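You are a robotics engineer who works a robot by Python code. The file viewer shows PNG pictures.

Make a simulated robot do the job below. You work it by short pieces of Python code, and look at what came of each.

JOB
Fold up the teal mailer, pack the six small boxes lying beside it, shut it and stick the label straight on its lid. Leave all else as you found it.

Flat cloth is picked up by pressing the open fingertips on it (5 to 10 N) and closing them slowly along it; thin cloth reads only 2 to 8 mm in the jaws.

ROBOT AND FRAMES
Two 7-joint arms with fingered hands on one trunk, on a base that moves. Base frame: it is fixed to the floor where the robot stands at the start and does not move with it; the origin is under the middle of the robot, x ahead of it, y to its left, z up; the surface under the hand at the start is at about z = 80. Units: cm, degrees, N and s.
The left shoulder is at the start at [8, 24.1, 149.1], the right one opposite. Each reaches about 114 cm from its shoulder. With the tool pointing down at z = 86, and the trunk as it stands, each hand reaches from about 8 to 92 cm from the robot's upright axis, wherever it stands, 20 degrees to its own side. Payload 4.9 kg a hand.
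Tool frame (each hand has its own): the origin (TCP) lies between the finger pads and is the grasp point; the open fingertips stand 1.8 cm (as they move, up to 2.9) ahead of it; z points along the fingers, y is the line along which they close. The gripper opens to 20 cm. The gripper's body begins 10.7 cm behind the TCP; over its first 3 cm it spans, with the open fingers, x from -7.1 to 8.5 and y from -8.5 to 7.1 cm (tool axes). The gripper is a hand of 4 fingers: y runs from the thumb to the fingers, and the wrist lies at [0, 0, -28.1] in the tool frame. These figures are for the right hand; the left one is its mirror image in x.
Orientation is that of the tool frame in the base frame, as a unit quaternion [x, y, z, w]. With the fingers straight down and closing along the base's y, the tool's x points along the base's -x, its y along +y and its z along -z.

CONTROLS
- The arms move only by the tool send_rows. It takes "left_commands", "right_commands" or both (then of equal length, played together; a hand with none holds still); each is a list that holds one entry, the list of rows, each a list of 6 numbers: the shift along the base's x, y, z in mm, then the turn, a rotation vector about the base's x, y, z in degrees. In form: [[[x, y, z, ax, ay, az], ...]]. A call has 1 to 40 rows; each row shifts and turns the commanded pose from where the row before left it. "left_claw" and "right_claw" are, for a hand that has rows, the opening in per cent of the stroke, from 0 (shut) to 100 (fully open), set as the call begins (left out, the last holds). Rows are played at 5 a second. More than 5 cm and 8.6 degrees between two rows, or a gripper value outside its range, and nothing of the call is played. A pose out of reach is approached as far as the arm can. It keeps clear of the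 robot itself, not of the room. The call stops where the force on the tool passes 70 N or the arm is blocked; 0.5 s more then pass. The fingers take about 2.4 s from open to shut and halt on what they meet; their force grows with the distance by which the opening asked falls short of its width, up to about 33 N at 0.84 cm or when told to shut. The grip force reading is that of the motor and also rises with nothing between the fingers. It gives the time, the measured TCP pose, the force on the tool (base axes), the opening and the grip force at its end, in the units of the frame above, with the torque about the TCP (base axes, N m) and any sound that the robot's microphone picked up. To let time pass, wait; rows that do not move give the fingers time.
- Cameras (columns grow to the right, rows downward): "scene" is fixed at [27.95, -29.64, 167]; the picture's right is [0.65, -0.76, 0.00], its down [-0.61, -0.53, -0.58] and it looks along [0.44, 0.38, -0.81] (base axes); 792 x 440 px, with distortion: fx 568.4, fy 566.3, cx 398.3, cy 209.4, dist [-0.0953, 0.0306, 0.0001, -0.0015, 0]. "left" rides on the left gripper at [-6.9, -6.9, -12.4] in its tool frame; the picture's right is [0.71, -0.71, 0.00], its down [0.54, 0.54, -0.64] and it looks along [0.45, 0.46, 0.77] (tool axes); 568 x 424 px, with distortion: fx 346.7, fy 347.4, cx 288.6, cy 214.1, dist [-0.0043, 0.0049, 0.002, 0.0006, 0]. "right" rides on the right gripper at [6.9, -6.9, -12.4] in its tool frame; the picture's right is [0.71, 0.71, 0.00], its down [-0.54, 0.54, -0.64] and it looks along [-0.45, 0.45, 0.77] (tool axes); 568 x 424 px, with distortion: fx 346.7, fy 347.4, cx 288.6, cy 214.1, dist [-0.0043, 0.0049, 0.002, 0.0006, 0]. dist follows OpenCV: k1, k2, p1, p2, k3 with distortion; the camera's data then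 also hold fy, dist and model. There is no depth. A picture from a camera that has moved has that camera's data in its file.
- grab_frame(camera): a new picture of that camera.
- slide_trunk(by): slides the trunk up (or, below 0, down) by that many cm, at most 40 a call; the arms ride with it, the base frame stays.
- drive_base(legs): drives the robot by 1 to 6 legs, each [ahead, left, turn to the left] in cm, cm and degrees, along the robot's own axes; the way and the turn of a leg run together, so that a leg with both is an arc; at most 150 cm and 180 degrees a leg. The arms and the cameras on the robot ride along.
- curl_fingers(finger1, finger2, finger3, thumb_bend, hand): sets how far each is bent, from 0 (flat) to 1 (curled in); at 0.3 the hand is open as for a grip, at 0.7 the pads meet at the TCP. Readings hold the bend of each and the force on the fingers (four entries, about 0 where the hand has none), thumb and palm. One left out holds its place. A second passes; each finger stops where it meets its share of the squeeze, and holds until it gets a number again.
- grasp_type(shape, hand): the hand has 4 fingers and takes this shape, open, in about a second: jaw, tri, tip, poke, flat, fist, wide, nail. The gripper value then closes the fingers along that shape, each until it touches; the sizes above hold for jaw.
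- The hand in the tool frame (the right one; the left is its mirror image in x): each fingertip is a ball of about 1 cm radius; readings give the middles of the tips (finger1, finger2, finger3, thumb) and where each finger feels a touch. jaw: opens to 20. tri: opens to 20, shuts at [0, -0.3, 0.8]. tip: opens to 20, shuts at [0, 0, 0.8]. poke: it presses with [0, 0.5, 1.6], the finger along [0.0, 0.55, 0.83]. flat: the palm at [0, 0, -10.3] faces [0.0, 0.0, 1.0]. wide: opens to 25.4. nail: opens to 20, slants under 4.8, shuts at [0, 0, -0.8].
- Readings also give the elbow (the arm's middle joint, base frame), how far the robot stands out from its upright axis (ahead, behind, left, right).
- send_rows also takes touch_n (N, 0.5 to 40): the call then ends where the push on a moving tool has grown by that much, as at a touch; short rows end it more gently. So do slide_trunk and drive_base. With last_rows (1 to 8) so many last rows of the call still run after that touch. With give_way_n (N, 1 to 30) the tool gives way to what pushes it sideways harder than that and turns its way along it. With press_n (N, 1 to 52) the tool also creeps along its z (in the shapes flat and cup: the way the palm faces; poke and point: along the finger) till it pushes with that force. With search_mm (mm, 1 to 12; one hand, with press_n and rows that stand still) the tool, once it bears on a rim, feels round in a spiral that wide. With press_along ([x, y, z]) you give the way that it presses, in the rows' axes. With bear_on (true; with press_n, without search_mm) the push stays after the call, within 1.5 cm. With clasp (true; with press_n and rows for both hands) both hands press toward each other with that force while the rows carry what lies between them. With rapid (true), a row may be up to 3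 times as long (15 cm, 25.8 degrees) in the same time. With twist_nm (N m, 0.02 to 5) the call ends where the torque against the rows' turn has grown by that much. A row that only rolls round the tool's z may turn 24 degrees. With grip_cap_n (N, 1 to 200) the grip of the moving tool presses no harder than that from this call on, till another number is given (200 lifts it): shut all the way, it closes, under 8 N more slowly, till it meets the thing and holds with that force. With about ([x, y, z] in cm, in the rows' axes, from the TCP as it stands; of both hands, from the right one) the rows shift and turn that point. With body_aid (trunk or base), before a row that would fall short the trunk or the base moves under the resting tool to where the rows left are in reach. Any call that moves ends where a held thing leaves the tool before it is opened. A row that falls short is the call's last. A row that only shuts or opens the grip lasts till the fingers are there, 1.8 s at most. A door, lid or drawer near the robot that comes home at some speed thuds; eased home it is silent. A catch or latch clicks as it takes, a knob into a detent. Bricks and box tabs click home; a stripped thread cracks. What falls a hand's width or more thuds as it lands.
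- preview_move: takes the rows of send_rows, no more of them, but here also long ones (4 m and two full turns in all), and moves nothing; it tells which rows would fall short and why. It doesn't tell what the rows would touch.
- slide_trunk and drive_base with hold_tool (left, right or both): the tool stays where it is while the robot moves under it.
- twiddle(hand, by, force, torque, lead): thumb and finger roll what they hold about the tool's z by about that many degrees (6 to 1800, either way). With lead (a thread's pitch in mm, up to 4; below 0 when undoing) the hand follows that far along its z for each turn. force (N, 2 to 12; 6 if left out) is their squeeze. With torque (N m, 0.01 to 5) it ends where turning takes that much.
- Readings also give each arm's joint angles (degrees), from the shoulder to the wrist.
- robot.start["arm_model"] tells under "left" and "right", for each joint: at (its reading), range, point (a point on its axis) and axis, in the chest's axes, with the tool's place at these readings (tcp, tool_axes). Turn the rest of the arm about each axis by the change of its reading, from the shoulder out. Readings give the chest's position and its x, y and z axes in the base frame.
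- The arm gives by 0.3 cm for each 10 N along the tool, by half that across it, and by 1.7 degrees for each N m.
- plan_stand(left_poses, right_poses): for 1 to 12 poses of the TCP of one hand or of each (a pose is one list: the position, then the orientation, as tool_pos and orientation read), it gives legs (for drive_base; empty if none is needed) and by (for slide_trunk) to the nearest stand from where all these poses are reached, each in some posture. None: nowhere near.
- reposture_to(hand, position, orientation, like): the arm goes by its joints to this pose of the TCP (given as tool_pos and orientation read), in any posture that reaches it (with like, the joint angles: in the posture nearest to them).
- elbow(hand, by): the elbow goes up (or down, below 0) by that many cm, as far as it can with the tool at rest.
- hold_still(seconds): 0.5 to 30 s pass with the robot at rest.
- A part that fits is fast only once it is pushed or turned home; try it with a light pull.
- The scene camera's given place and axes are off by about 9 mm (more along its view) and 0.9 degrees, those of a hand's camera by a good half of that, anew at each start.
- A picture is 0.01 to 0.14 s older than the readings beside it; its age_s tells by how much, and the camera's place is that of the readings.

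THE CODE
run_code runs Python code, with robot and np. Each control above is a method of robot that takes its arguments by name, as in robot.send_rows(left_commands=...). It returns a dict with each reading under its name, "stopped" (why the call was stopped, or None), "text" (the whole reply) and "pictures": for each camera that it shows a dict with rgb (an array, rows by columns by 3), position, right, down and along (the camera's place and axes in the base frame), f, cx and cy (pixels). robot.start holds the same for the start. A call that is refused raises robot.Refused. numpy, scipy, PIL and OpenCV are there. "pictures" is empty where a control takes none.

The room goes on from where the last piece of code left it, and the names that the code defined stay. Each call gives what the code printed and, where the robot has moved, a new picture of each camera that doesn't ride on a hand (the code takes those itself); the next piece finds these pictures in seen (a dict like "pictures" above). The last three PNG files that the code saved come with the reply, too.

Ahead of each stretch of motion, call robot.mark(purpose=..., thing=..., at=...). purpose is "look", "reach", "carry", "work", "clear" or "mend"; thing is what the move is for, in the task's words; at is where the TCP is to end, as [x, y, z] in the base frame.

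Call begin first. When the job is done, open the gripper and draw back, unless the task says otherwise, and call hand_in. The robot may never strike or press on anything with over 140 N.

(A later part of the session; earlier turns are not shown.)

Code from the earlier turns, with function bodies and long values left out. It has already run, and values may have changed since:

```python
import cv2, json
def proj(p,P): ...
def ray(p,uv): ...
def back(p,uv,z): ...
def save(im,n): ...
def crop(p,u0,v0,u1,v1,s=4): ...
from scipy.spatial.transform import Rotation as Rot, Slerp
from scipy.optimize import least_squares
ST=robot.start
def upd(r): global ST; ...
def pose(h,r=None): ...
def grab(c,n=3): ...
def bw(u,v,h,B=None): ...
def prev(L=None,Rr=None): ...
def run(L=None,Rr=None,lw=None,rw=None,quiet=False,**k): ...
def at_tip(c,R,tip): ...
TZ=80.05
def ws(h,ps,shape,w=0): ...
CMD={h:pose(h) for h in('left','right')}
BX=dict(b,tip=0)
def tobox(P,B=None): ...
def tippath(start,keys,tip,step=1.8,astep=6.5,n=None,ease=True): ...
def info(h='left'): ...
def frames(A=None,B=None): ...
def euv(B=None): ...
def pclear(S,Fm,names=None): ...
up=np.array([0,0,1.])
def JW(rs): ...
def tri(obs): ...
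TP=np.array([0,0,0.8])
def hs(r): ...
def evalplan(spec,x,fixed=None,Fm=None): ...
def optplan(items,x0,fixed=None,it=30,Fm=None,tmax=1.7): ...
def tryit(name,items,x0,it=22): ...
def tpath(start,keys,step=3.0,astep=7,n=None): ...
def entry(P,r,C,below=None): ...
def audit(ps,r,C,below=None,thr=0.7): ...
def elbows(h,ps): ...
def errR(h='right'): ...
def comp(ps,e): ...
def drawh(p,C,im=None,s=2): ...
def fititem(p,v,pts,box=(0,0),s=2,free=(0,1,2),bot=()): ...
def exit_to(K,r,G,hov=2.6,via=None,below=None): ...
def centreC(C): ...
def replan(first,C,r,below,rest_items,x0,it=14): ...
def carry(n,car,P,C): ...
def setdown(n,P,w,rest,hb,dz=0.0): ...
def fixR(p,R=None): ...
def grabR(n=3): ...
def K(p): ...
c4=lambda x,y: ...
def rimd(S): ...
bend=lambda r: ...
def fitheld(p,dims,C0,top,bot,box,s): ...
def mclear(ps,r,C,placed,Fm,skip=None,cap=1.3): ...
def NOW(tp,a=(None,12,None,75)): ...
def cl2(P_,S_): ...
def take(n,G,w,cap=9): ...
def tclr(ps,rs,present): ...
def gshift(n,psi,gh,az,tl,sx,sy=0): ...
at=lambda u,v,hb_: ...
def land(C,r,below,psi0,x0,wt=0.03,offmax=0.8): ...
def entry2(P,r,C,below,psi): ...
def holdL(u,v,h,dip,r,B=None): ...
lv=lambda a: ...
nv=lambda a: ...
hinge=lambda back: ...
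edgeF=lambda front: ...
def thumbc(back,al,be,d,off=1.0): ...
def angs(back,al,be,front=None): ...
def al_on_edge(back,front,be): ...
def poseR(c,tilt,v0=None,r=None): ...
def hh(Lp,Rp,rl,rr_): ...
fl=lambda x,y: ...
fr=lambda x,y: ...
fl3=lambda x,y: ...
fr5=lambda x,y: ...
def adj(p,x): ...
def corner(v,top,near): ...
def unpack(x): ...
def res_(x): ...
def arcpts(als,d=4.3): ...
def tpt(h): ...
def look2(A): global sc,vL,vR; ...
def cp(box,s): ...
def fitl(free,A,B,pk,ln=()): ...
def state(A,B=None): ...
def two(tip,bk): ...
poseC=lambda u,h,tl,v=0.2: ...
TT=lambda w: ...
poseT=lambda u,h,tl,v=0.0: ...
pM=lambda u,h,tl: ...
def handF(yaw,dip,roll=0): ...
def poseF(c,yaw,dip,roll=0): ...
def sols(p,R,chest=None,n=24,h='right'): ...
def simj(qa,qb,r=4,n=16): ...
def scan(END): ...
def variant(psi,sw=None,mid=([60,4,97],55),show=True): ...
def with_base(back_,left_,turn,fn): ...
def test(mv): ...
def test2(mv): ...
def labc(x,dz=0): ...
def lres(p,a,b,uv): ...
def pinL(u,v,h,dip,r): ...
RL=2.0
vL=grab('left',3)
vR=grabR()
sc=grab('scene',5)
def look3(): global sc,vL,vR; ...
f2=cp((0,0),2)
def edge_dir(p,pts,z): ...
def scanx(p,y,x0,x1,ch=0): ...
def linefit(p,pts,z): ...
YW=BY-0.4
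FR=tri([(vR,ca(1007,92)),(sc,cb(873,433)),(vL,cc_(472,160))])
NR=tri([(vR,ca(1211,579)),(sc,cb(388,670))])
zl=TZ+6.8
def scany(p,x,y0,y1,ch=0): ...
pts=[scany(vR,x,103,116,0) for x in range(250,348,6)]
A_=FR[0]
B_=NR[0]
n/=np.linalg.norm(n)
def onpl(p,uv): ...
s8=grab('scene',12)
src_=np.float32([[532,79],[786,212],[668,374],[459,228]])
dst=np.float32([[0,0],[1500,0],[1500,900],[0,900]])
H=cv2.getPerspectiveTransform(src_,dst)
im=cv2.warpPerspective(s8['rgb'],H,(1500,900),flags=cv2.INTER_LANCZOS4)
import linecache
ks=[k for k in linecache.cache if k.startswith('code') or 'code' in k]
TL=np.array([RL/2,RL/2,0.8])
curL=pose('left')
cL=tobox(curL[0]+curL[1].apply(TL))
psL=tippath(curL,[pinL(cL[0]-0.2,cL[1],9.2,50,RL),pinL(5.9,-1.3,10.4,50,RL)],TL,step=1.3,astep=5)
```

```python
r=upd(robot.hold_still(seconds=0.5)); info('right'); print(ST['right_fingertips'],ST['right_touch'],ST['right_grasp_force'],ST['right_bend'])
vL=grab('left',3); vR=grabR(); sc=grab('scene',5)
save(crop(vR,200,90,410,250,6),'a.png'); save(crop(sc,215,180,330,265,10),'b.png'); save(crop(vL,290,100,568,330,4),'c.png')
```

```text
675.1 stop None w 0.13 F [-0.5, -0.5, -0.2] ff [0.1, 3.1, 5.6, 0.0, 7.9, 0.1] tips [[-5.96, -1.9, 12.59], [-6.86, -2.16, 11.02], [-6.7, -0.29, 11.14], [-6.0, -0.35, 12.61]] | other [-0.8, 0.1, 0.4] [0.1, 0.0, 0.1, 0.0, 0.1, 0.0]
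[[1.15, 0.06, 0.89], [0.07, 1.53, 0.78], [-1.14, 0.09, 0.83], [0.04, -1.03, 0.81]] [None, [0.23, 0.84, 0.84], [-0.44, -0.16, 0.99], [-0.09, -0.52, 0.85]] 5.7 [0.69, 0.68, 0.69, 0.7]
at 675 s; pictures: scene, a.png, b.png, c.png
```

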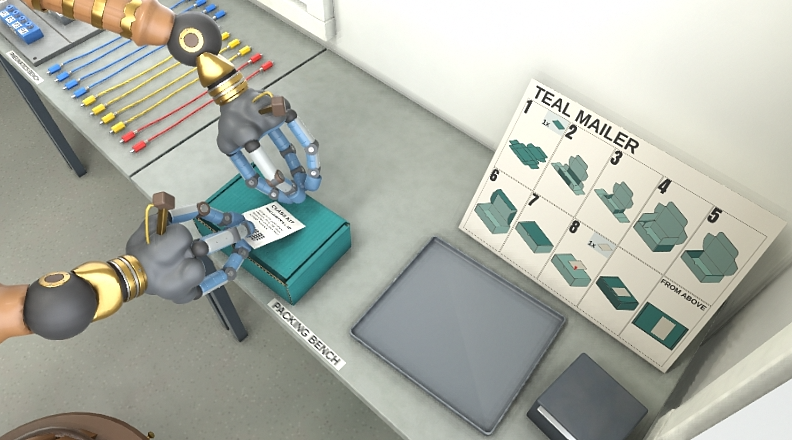

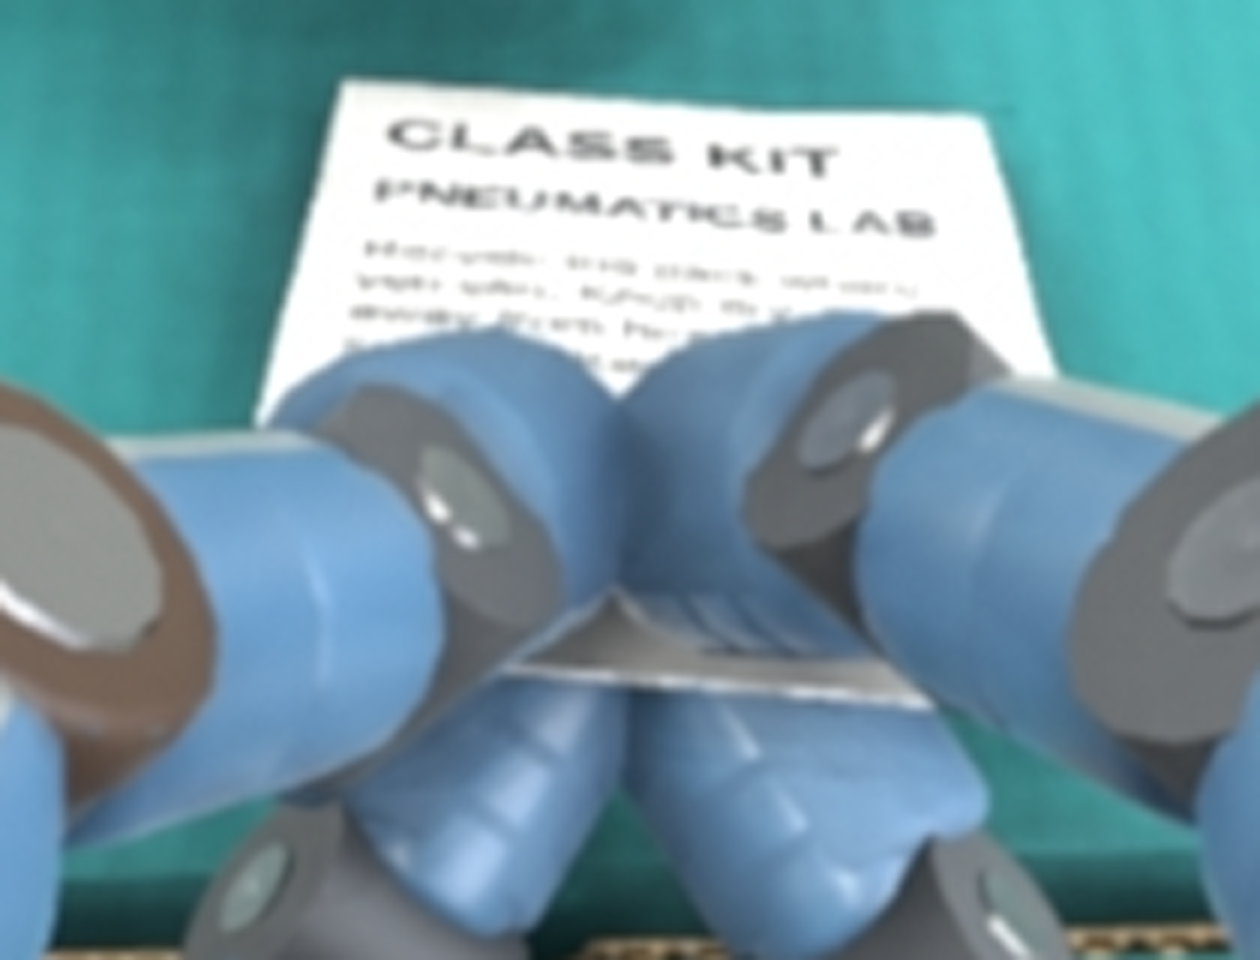

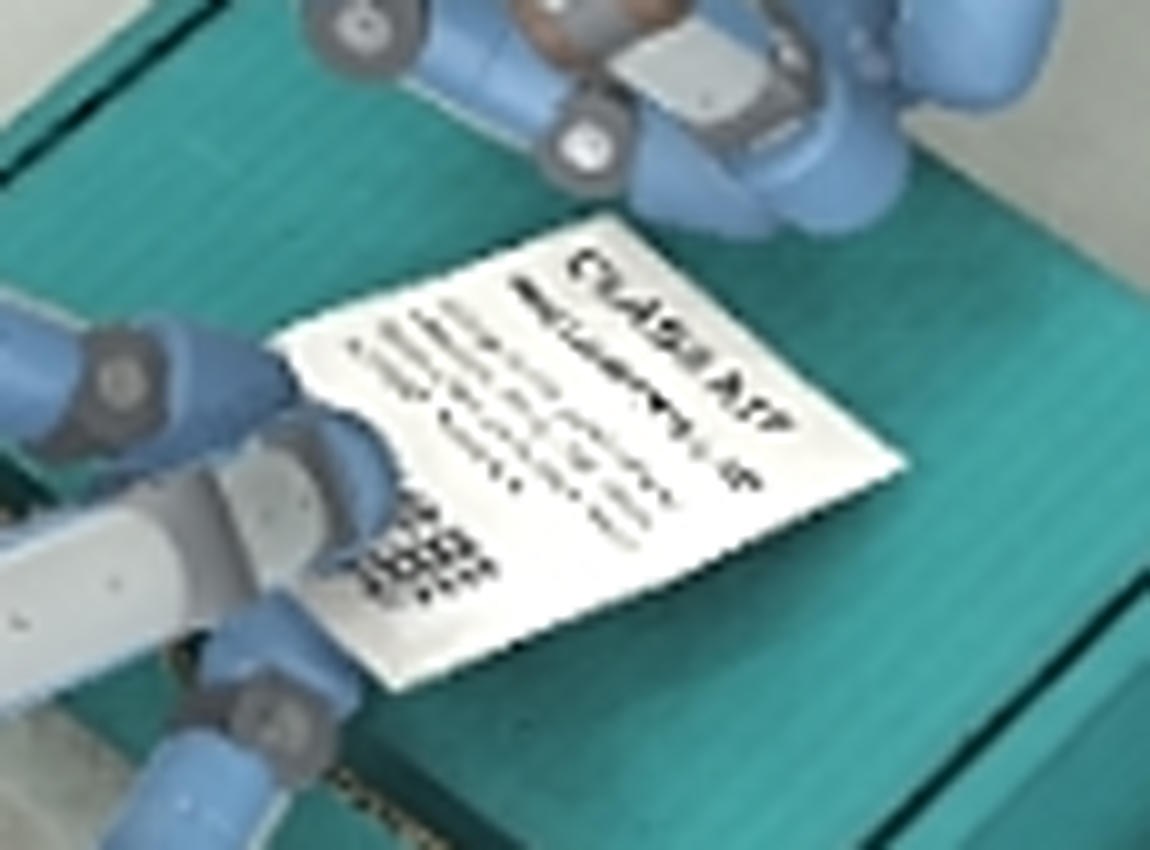

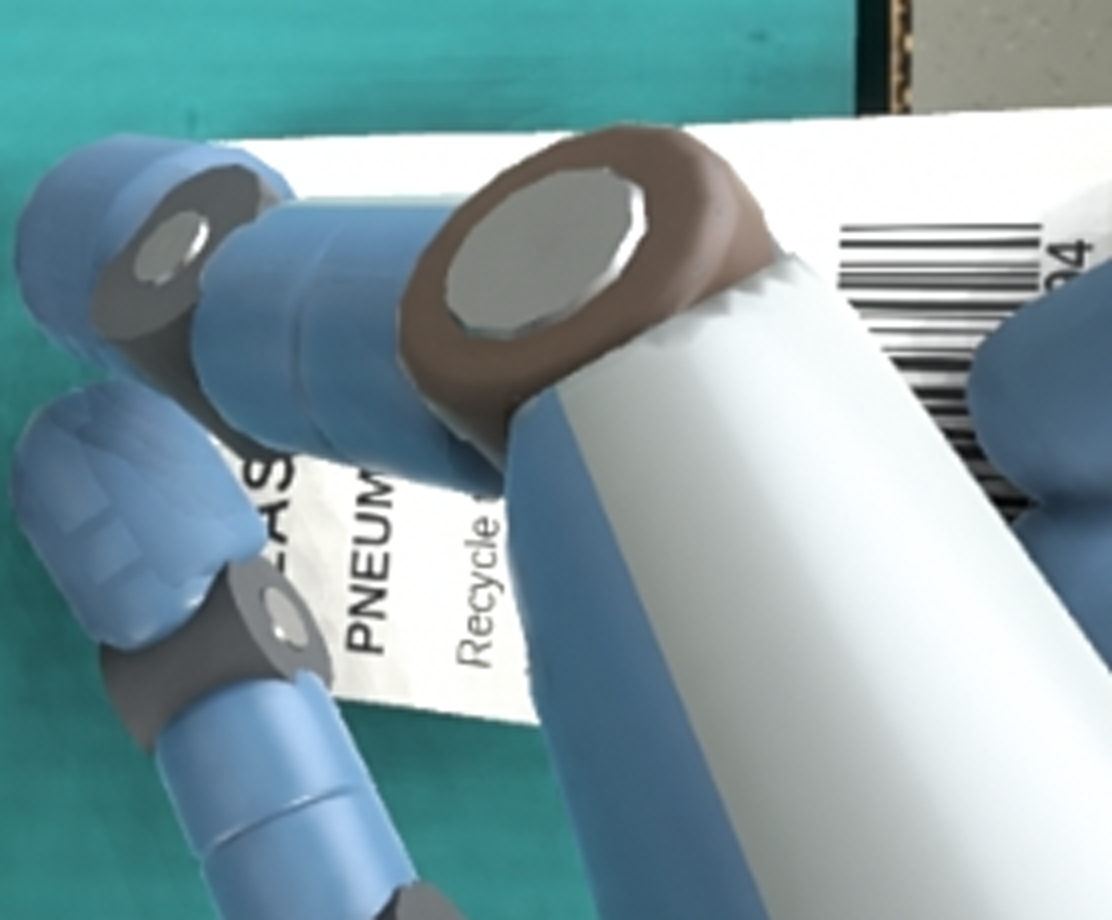

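```python
ca=cp((200,90),6); cb=cp((215,180),10); cc_=cp((290,100),4)
FLp=tri([(vR,ca(341,79)),(sc,cb(607,211))]); FRp=tri([(vR,ca(986,114)),(sc,cb(910,464))])
for x in (FLp,FRp): print(tobox(x[0]).round(2),x[1])
print(np.linalg.norm(FLp[0]-FRp[0]))
# full chain model fit
def chainpts(x,Wd=7.55,Ls=2.875):
    "x: far-edge centre (u,v,h), yaw, roll, slopes s1..s4 -> (5,2,3) left/right points in world"
    Rb=Rot.from_euler('z',BX['yaw']+x[3],degrees=True)*Rot.from_euler('x',x[4],degrees=True); p=bw(*x[:3]); out=[]
    e=Rb.apply([0,1,0])
    for k in range(5):
        out.append([p+e*Wd/2,p-e*Wd/2])
        if k<4: s=np.radians(x[5+k]); p=p+Rb.apply([-np.cos(s),0,np.sin(s)])*Ls
    return np.array(out)
def dpoly(p,P,uv):
    Q=proj(p,P); best=None
    for a,b in zip(Q[:-1],Q[1:]):
        t=np.clip((uv-a)@(b-a)/((b-a)@(b-a)),0,1); d=uv-(a+t*(b-a)); s=np.linalg.norm(d)*np.sign(d[0]*(b-a)[1]-d[1]*(b-a)[0])
        if best is None or abs(s)<abs(best): best=s
    return best
PK=[(vR,0,0,ca(341,79)),(sc,0,0,cb(607,211)),(vR,0,1,ca(986,114)),(sc,0,1,cb(910,464)),(sc,4,1,cb(397,692))]
ED=[(vL,1,np.array(scany(vL,x,122,142,0))) for x in list(range(355,425,10))+list(range(470,566,10))]
ED+=[(vL,0,np.array(scany(vL,x,270,286,0))) for x in range(378,420,6)]
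ED+=[(sc,1,np.array(scany(sc,x,int(226+(305-x)*0.44)-3,int(226+(305-x)*0.44)+5,0))) for x in range(258,303,4)]
ED+=[(sc,0,np.array(scany(sc,x,int(201+(275-x)*0.39)-4,int(201+(275-x)*0.39)+4,0))) for x in range(246,273,4)]
ED+=[(vR,0,np.array(scanx(vR,y,238,262,0))) for y in range(108,156,6)]+[(vR,1,np.array(scanx(vR,y,360,380,0))) for y in range(112,148,6)]
FE=[(vR,np.array(scany(vR,x,99,113,0))) for x in range(262,360,8)]
NE=[(vR,ca(520,673)),(vR,ca(920,708))]
def cres(x):
    C=chainpts(x); r_=[proj(p,C[k,s])[0]-uv for p,k,s,uv in PK]
    r_+=[[dpoly(p,C[:,s],uv)*.6] for p,s,uv in ED]+[[dpoly(p,C[0],uv)*.6] for p,uv in FE]+[[dpoly(p,C[4],uv)] for p,uv in NE]+[np.diff(x[5:])*0.05]
    return np.concatenate(r_)
s_=least_squares(cres,[2.9,-2,7.2,-3,4,23,23,26,28],loss='soft_l1'); xl=s_.x; print(xl.round(2),s_.fun.round(1)); print(tobox(chainpts(xl)).round(2).tolist())
pR,RR=pose('right'); print('TP',tobox(pR+RR.apply(TP)))
```

```text
[3.18 1.57 7.25] [[0.7, 1.2], [-0.0, -0.6]]
[ 2.68 -6.05  6.9 ] [[0.6, 1.6], [0.1, -0.7]]
7.641207748458122
[ 2.98 -2.24  7.1  -4.23  3.2  24.13 25.95 24.21 34.8 ] [ 1.3 -0.2  0.4 -0.9 -0.2  1.6 -0.  -0.9 -0.2 -1.8  0.6  0.5  0.6  0.5  0.4  0.2 -0.   0.1  0.2  0.2  0.2  0.4  0.1  0.2 -0.2 -0.4 -0.6  0.3  0.3  0.4  0.3  0.2  0.2  0.1  0.7  0.5  0.2  0.2  0.3
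  0.5  0.7  0.6  0.5  0.5  0.5  0.5 -0.1 -0.   0.2  0.3  0.3  0.4  0.4 -0.7 -0.9 -0.9 -1.2 -1.1 -1.4 -1.7 -1.7  0.1 -0.1 -0.  -0.1 -0.5 -0.7 -0.2 -0.1 -0.2 -0.1 -0.1 -0.3 -0.2 -0.3 -0.4 -0.1  0.2
  0.5  0.8  1.1 -0.4  0.1 -0.1  0.5]
[[[3.25, 1.52, 7.31], [2.7, -6.0, 6.89]], [[0.63, 1.65, 8.48], [0.08, -5.87, 8.06]], [[-1.95, 1.77, 9.74], [-2.51, -5.75, 9.32]], [[-4.57, 1.9, 10.92], [-5.13, -5.62, 10.49]], [[-6.93, 1.98, 12.55], [-7.49, -5.54, 12.13]]]
TP [-6.36 -1.04 11.94]
at 675 s; pictures: none, as the robot has not moved
```

```python
eu,ev=euv()
cur=pose('right'); c0=cur[0]+cur[1].apply(TP)
Rfix=Rot.from_rotvec(ev*np.radians(2.5))*Rot.from_rotvec(eu*np.radians(-3.0))*Rot.from_rotvec(up*np.radians(4.2))
R2=Rfix*cur[1]; print('dip',np.degrees(np.arcsin(-R2.apply([0,0,1])[2])))
K2=at_tip(bw(-3.05,-1.27,10.65),R2,TP); K1=at_tip(bw(-4.6,-1.15,11.75),Slerp([0,1],Rot.concatenate([cur[1],R2]))(.65),TP)
ps=tippath(cur,[K1,K2],TP,step=0.9,astep=2.0); print(len(ps))
for r_ in (1.1,2.0,2.5,3.0):
    S,lab=ws('right',K2,JW([r_]*4)); d=pclear(S,frames()); k=min(d,key=lambda k:d[k].min()); print(r_,k,lab[d[k].argmin()],round(d[k].min(),2),round((S[:,2]-S[:,3]).min()-TZ,1),hh(pinL(5.7,-1.5,7.95,50,RL),K2,RL,r_),hh(pose('left'),K2,RL,r_))
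pv=prev(None,comp(ps,errR()))
```

```text
dip 28.745296643525744
6
1.1 lid f3.1 1.41 8.2 (np.float64(2.9), 'f4.0', 'f1.1') (np.float64(3.5), 'f3.1', 'f4.2')
2.0 lid f3.1 0.88 7.7 (np.float64(2.6), 'f4.0', 'f1.1') (np.float64(3.1), 'f3.1', 'f4.2')
2.5 lid f3.1 0.59 7.4 (np.float64(2.4), 'f4.0', 'f1.2') (np.float64(2.8), 'f3.1', 'f4.2')
3.0 lid f3.1 0.29 7.1 (np.float64(2.2), 'f4.0', 'f1.2') (np.float64(2.5), 'f3.1', 'f4.2')
every row is in reach
right fingertips at the last pose, as now bent (base frame): [[54.1, 21.3, 91.2], [53.2, 20.9, 89.7], [53.2, 22.6, 89.8], [53.9, 22.8, 91.1]]
at 675 s; pictures: scene
```

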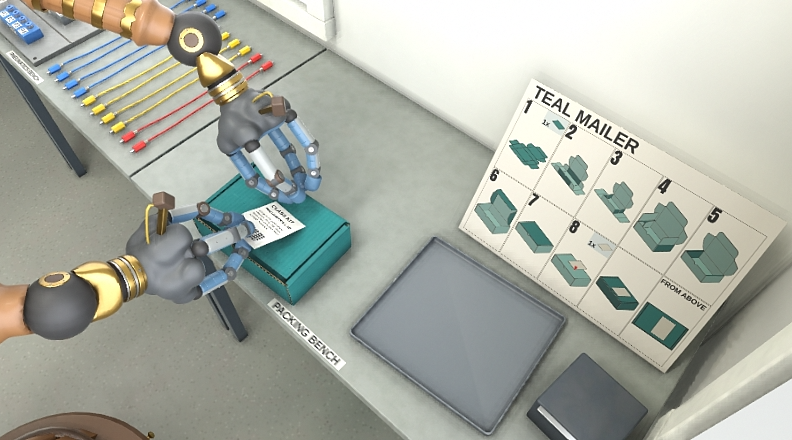

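```python
robot.mark(purpose='mend',thing='label (lay it back on target)',at=[round(float(x),1) for x in K2[0]])
r=run(None,comp(ps,errR()),quiet=True); info('right'); print(ST['right_fingertips'],ST['right_touch'],ST['right_joint angles'])
pR,RR=pose('right'); print('TP',tobox(pR+RR.apply(TP)),np.degrees((RR*R2.inv()).as_rotvec()))
look3()
```

```text
676.7 stop None w 0.2 F [0.2, 0.1, 0.6] ff [0.0, 3.8, 7.3, 0.0, 9.3, 0.0] tips [[-2.72, -2.14, 11.03], [-3.59, -2.33, 9.7], [-3.56, -0.73, 9.73], [-2.75, -0.56, 10.99]] | other [0.3, 0.1, -0.7] [0.0, 0.0, 0.0, 0.0, 0.0, 0.0]
[[1.08, 0.17, 0.84], [0.01, 1.35, 0.72], [-1.01, 0.12, 0.76], [0.0, -0.99, 0.86]] [None, [0.14, 0.86, 0.81], [-0.52, -0.23, 0.78], [-0.2, -0.32, 0.8]] [82.5, -44.6, -52.2, 108.4, 23.0, -40.0, 61.1]
TP [-3.11 -1.31 10.44] [ 0.08  0.18 -0.08]
at 677 s; pictures: scene, a.png, b.png, c.png
```

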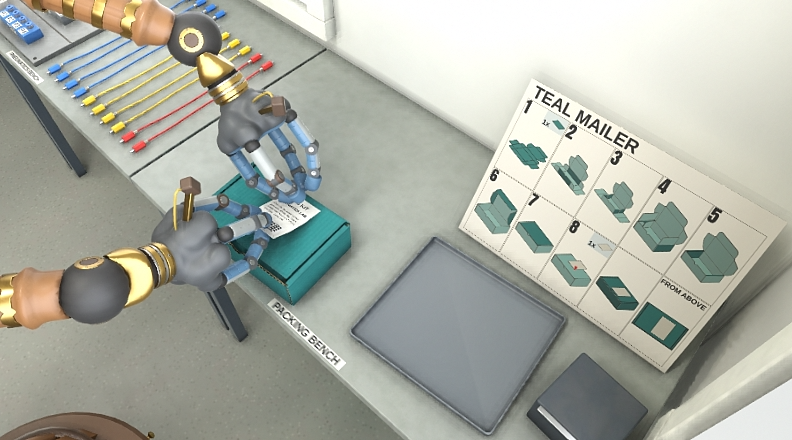

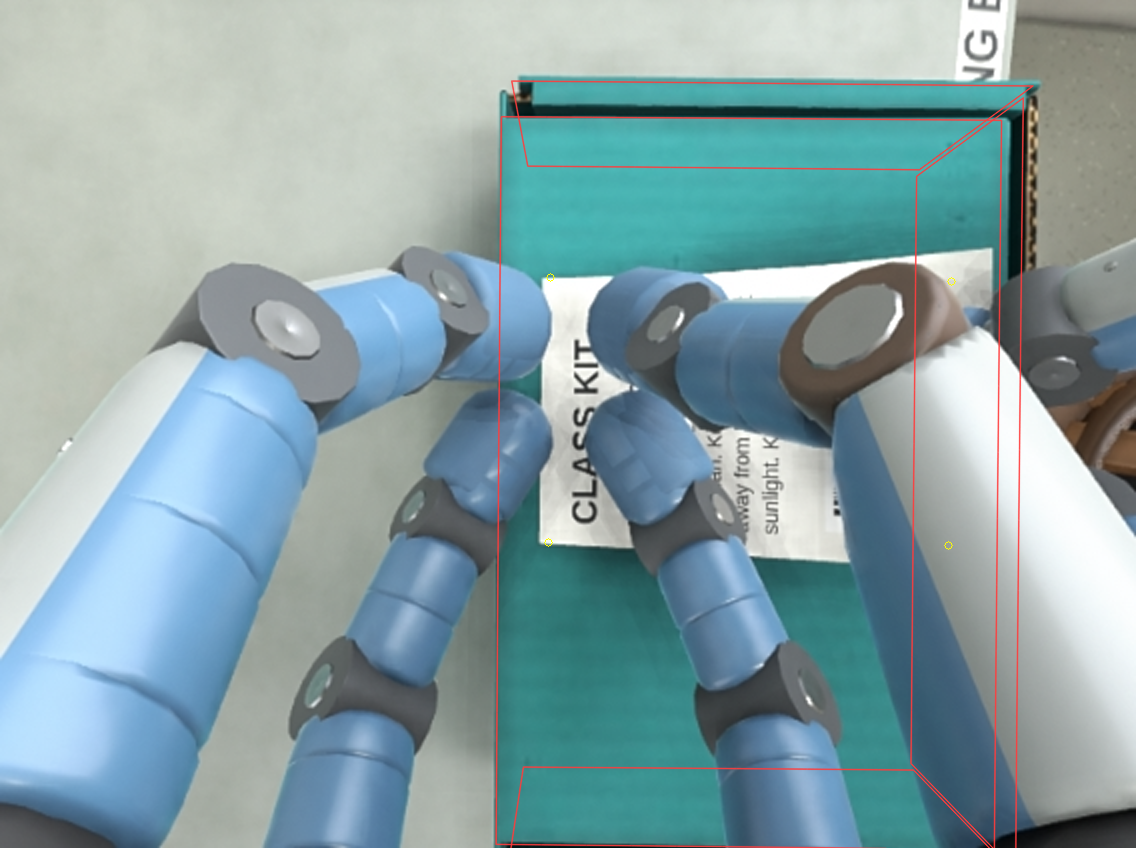

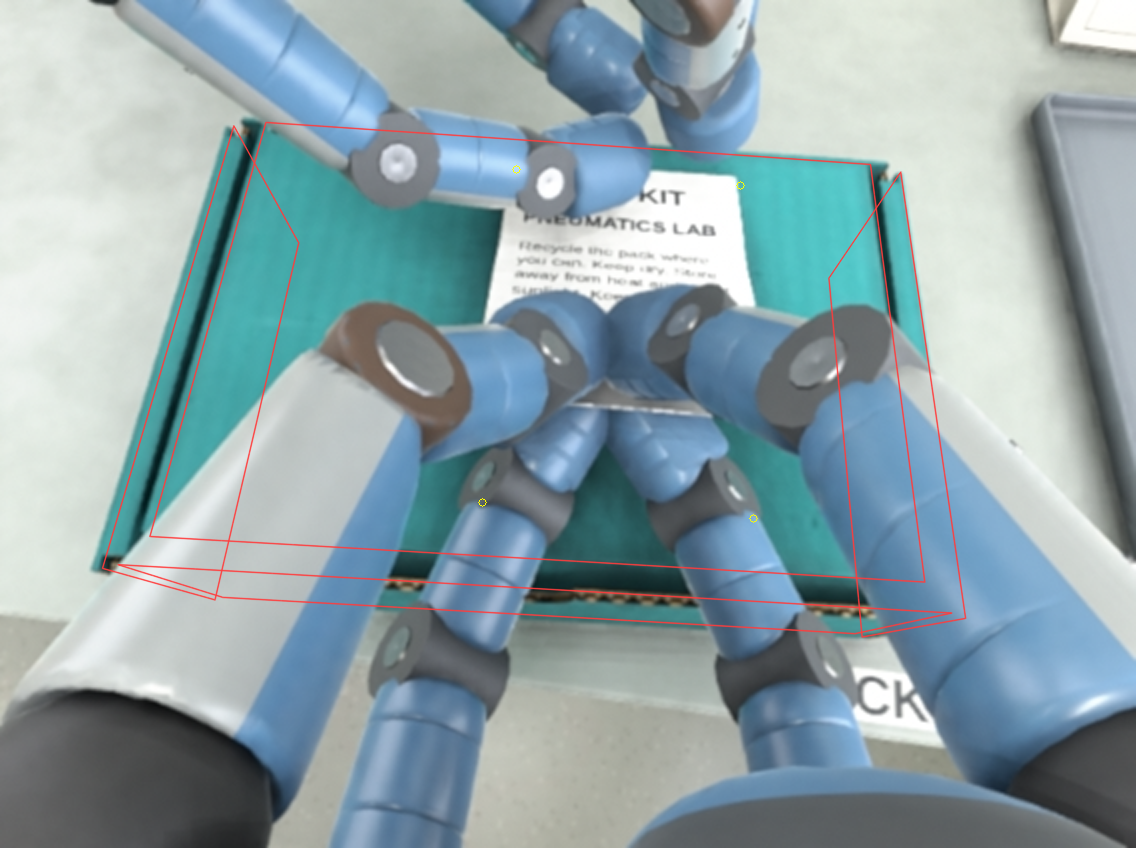

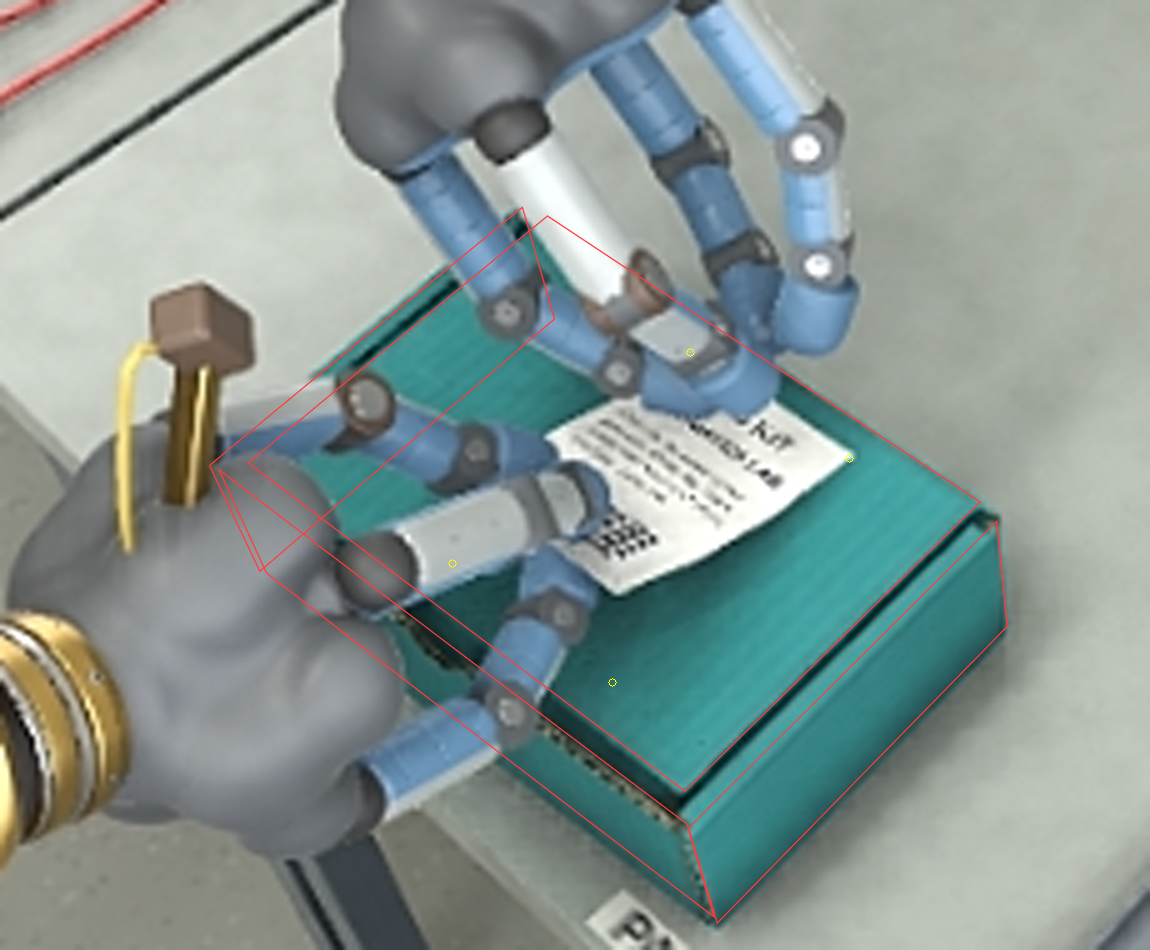

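```python
print('label far edge',linefit(vL,[scanx(vL,y,264,277) for y in list(range(142,148,2))+list(range(186,196,3))+list(range(242,270,3))],zl),'lid',linefit(vL,[scanx(vL,y,243,256) for y in list(range(62,124,6))+list(range(290,415,10))],zl))
PIN=pinL(6.0,-2.1,8.3,50,RL); curL=pose('left')
psL=tippath(curL,[pinL(6.0,-1.95,9.0,50,RL),PIN],TL,step=1.2,astep=5)
robot.mark(purpose='work',thing='label (press its far end on the lid)',at=[round(float(x),1) for x in PIN[0]])
r=run(comp(psL,errR('left')),None,quiet=True); info('left')
r=upd(robot.send_rows(left_commands=[[[0]*6]*6],press_n=12,press_along=[0,0,-1],bear_on=True)); CMD['left']=pose('left'); info('left'); print(tpt('left'),r['text'][:60])
look3()
```

```text
label far edge (array([ 6.58, -1.14,  6.8 ]), np.float64(-0.41), np.float64(0.008)) lid (array([ 7.84, -0.48,  6.8 ]), np.float64(0.01), np.float64(0.01))
677.7 stop None w 1.94 F [-0.6, 0.0, -0.2] ff [0.0, 0.1, 0.0, 0.1, 0.0, 0.0] tips [[7.41, -4.19, 10.06], [7.42, -2.08, 8.02], [4.73, -2.09, 8.22], [4.61, -4.2, 9.93]] | other [0.0, -1.4, -0.3] [0.0, 3.8, 7.4, 0.0, 9.7, 0.1]
679.4 stop None w 2.02 F [-0.2, -0.2, 12.7] ff [0.0, 5.7, 6.9, 0.0, 0.0, 0.0] tips [[7.6, -4.2, 9.51], [7.61, -2.22, 7.88], [4.8, -2.19, 7.96], [4.8, -4.23, 9.37]] | other [0.7, 0.6, 0.8] [7.3, 2.9, 8.0, 0.1, 0.0, 0.0]
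[None, [7.62, -2.04, 6.78], [4.77, -1.92, 6.91], None] clock: 679.4
left_tool_pos: [62.89, 21.27, 89.17]
left_orien
at 679 s; pictures: scene, a.png, b.png, c.png
```

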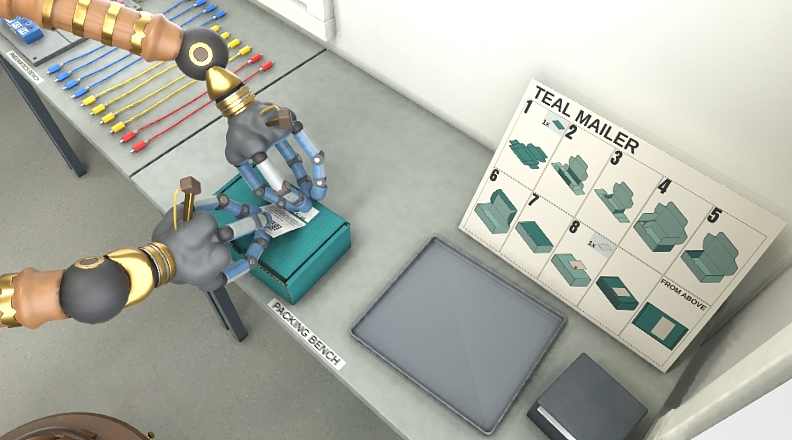

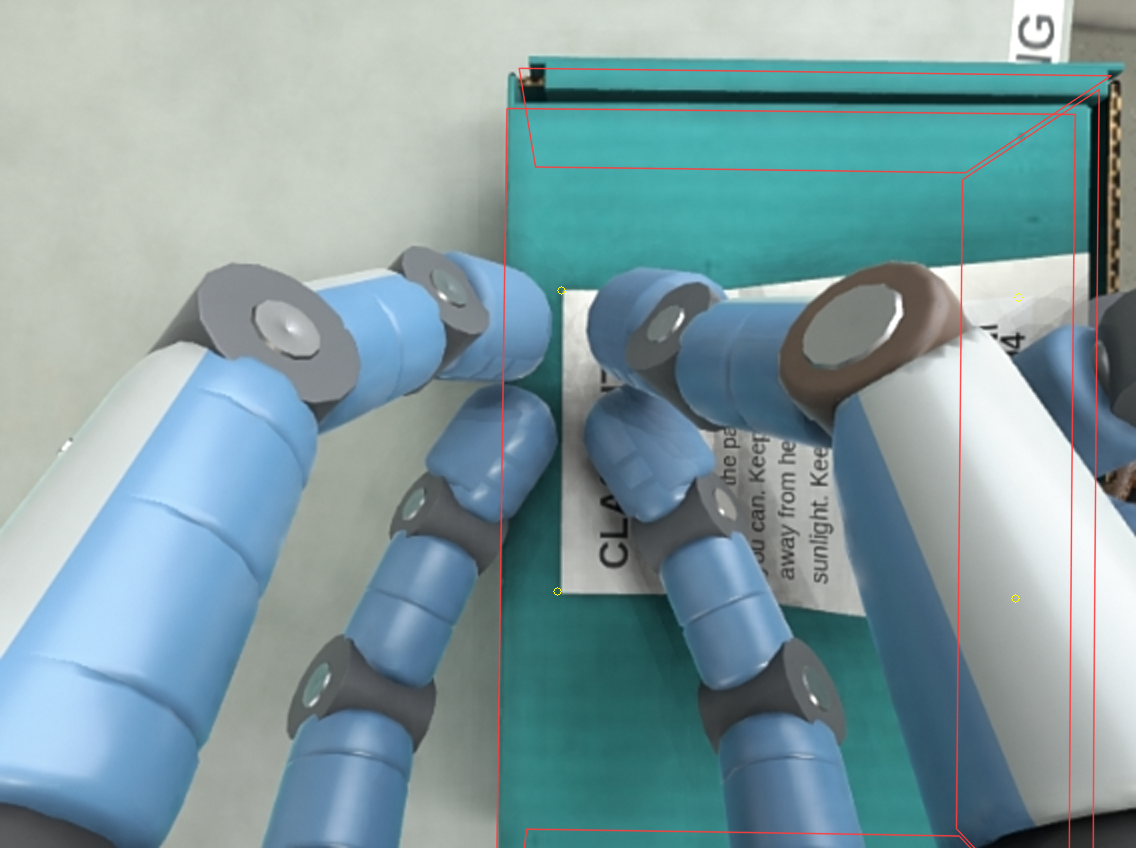

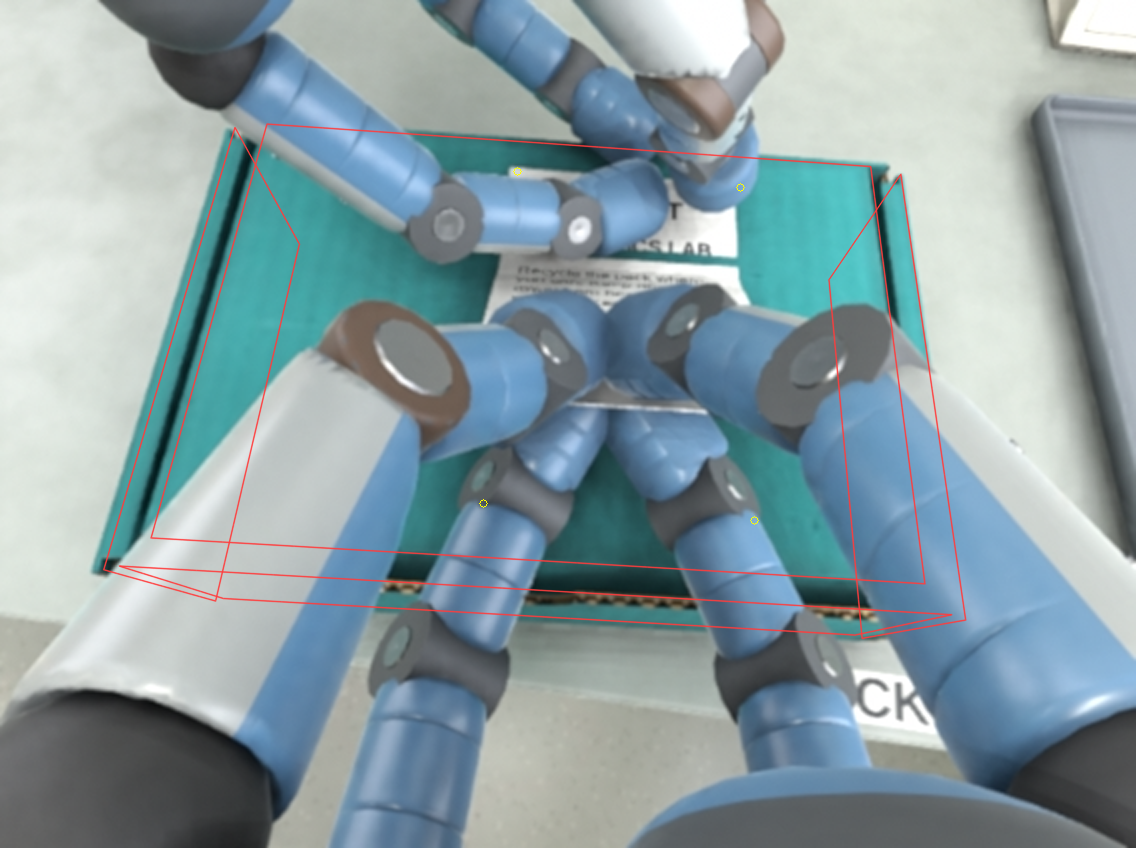

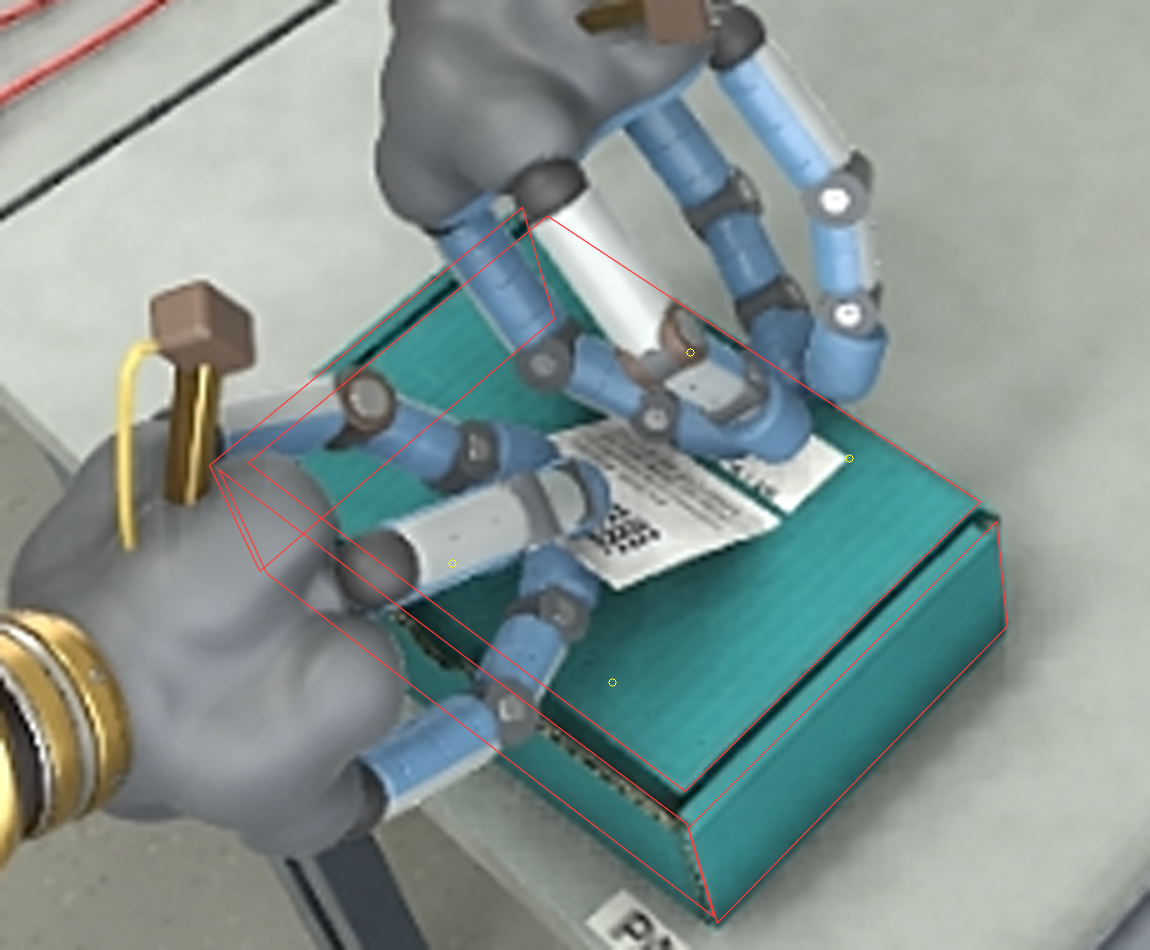

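```python
robot.mark(purpose='clear',thing='label',at=[round(float(x),1) for x in pose('right')[0]])
t0=ST['clock']
r=upd(robot.send_rows(right_commands=[[[0]*6]],right_claw=2.6*5)); print(ST['clock']-t0); info('right'); info('left'); print(ST['right_fingertips'],ST['right_touch'],tpt('right'))
look3()
```

```text
1.5
680.9 stop None w 2.91 F [0.4, 0.5, 1.1] ff [0.0, 0.0, 0.0, 0.0, 0.0, 0.1] tips [[-2.28, -2.81, 11.95], [-3.92, -3.34, 8.93], [-4.07, 0.62, 8.77], [-2.39, 0.55, 11.88]] | other [-1.0, -1.3, 12.8] [0.1, 3.3, 9.7, 0.1, 0.0, 0.1]
680.9 stop None w 1.92 F [-1.0, -1.3, 12.8] ff [0.1, 3.3, 9.7, 0.1, 0.0, 0.1] tips [[7.49, -4.27, 9.88], [7.52, -2.08, 7.83], [4.83, -2.12, 7.85], [4.69, -4.29, 9.75]] | other [0.4, 0.5, 1.1] [0.0, 0.0, 0.0, 0.0, 0.0, 0.1]
Traceback (most recent call last):
  File "code417", line 4, in <module>
    r=upd(robot.send_rows(right_commands=[[[0]*6]],right_claw=2.6*5)); print(ST['clock']-t0); info('right'); info('left'); print(ST['right_fingertips'],ST['right_touch'],tpt('right'))
                                                                                                                                                        ~~^^^^^^^^^^^^^^^
KeyError: 'right_touch'
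at 681 s; pictures: scene
```

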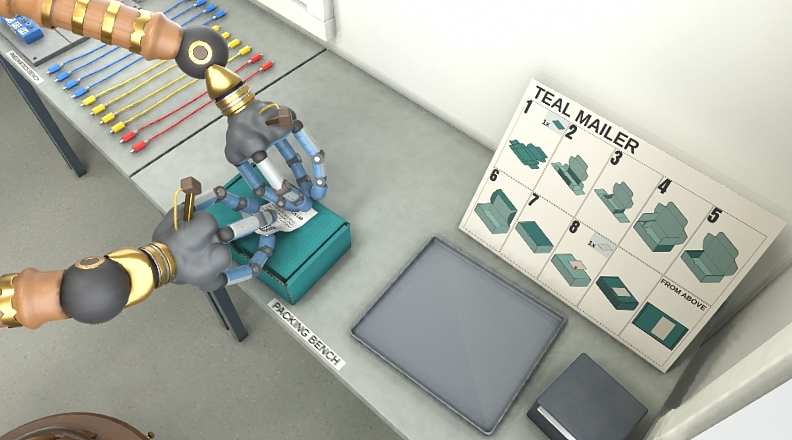

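```python
look3()
```

```text
at 681 s; pictures: a.png, b.png, c.png
```

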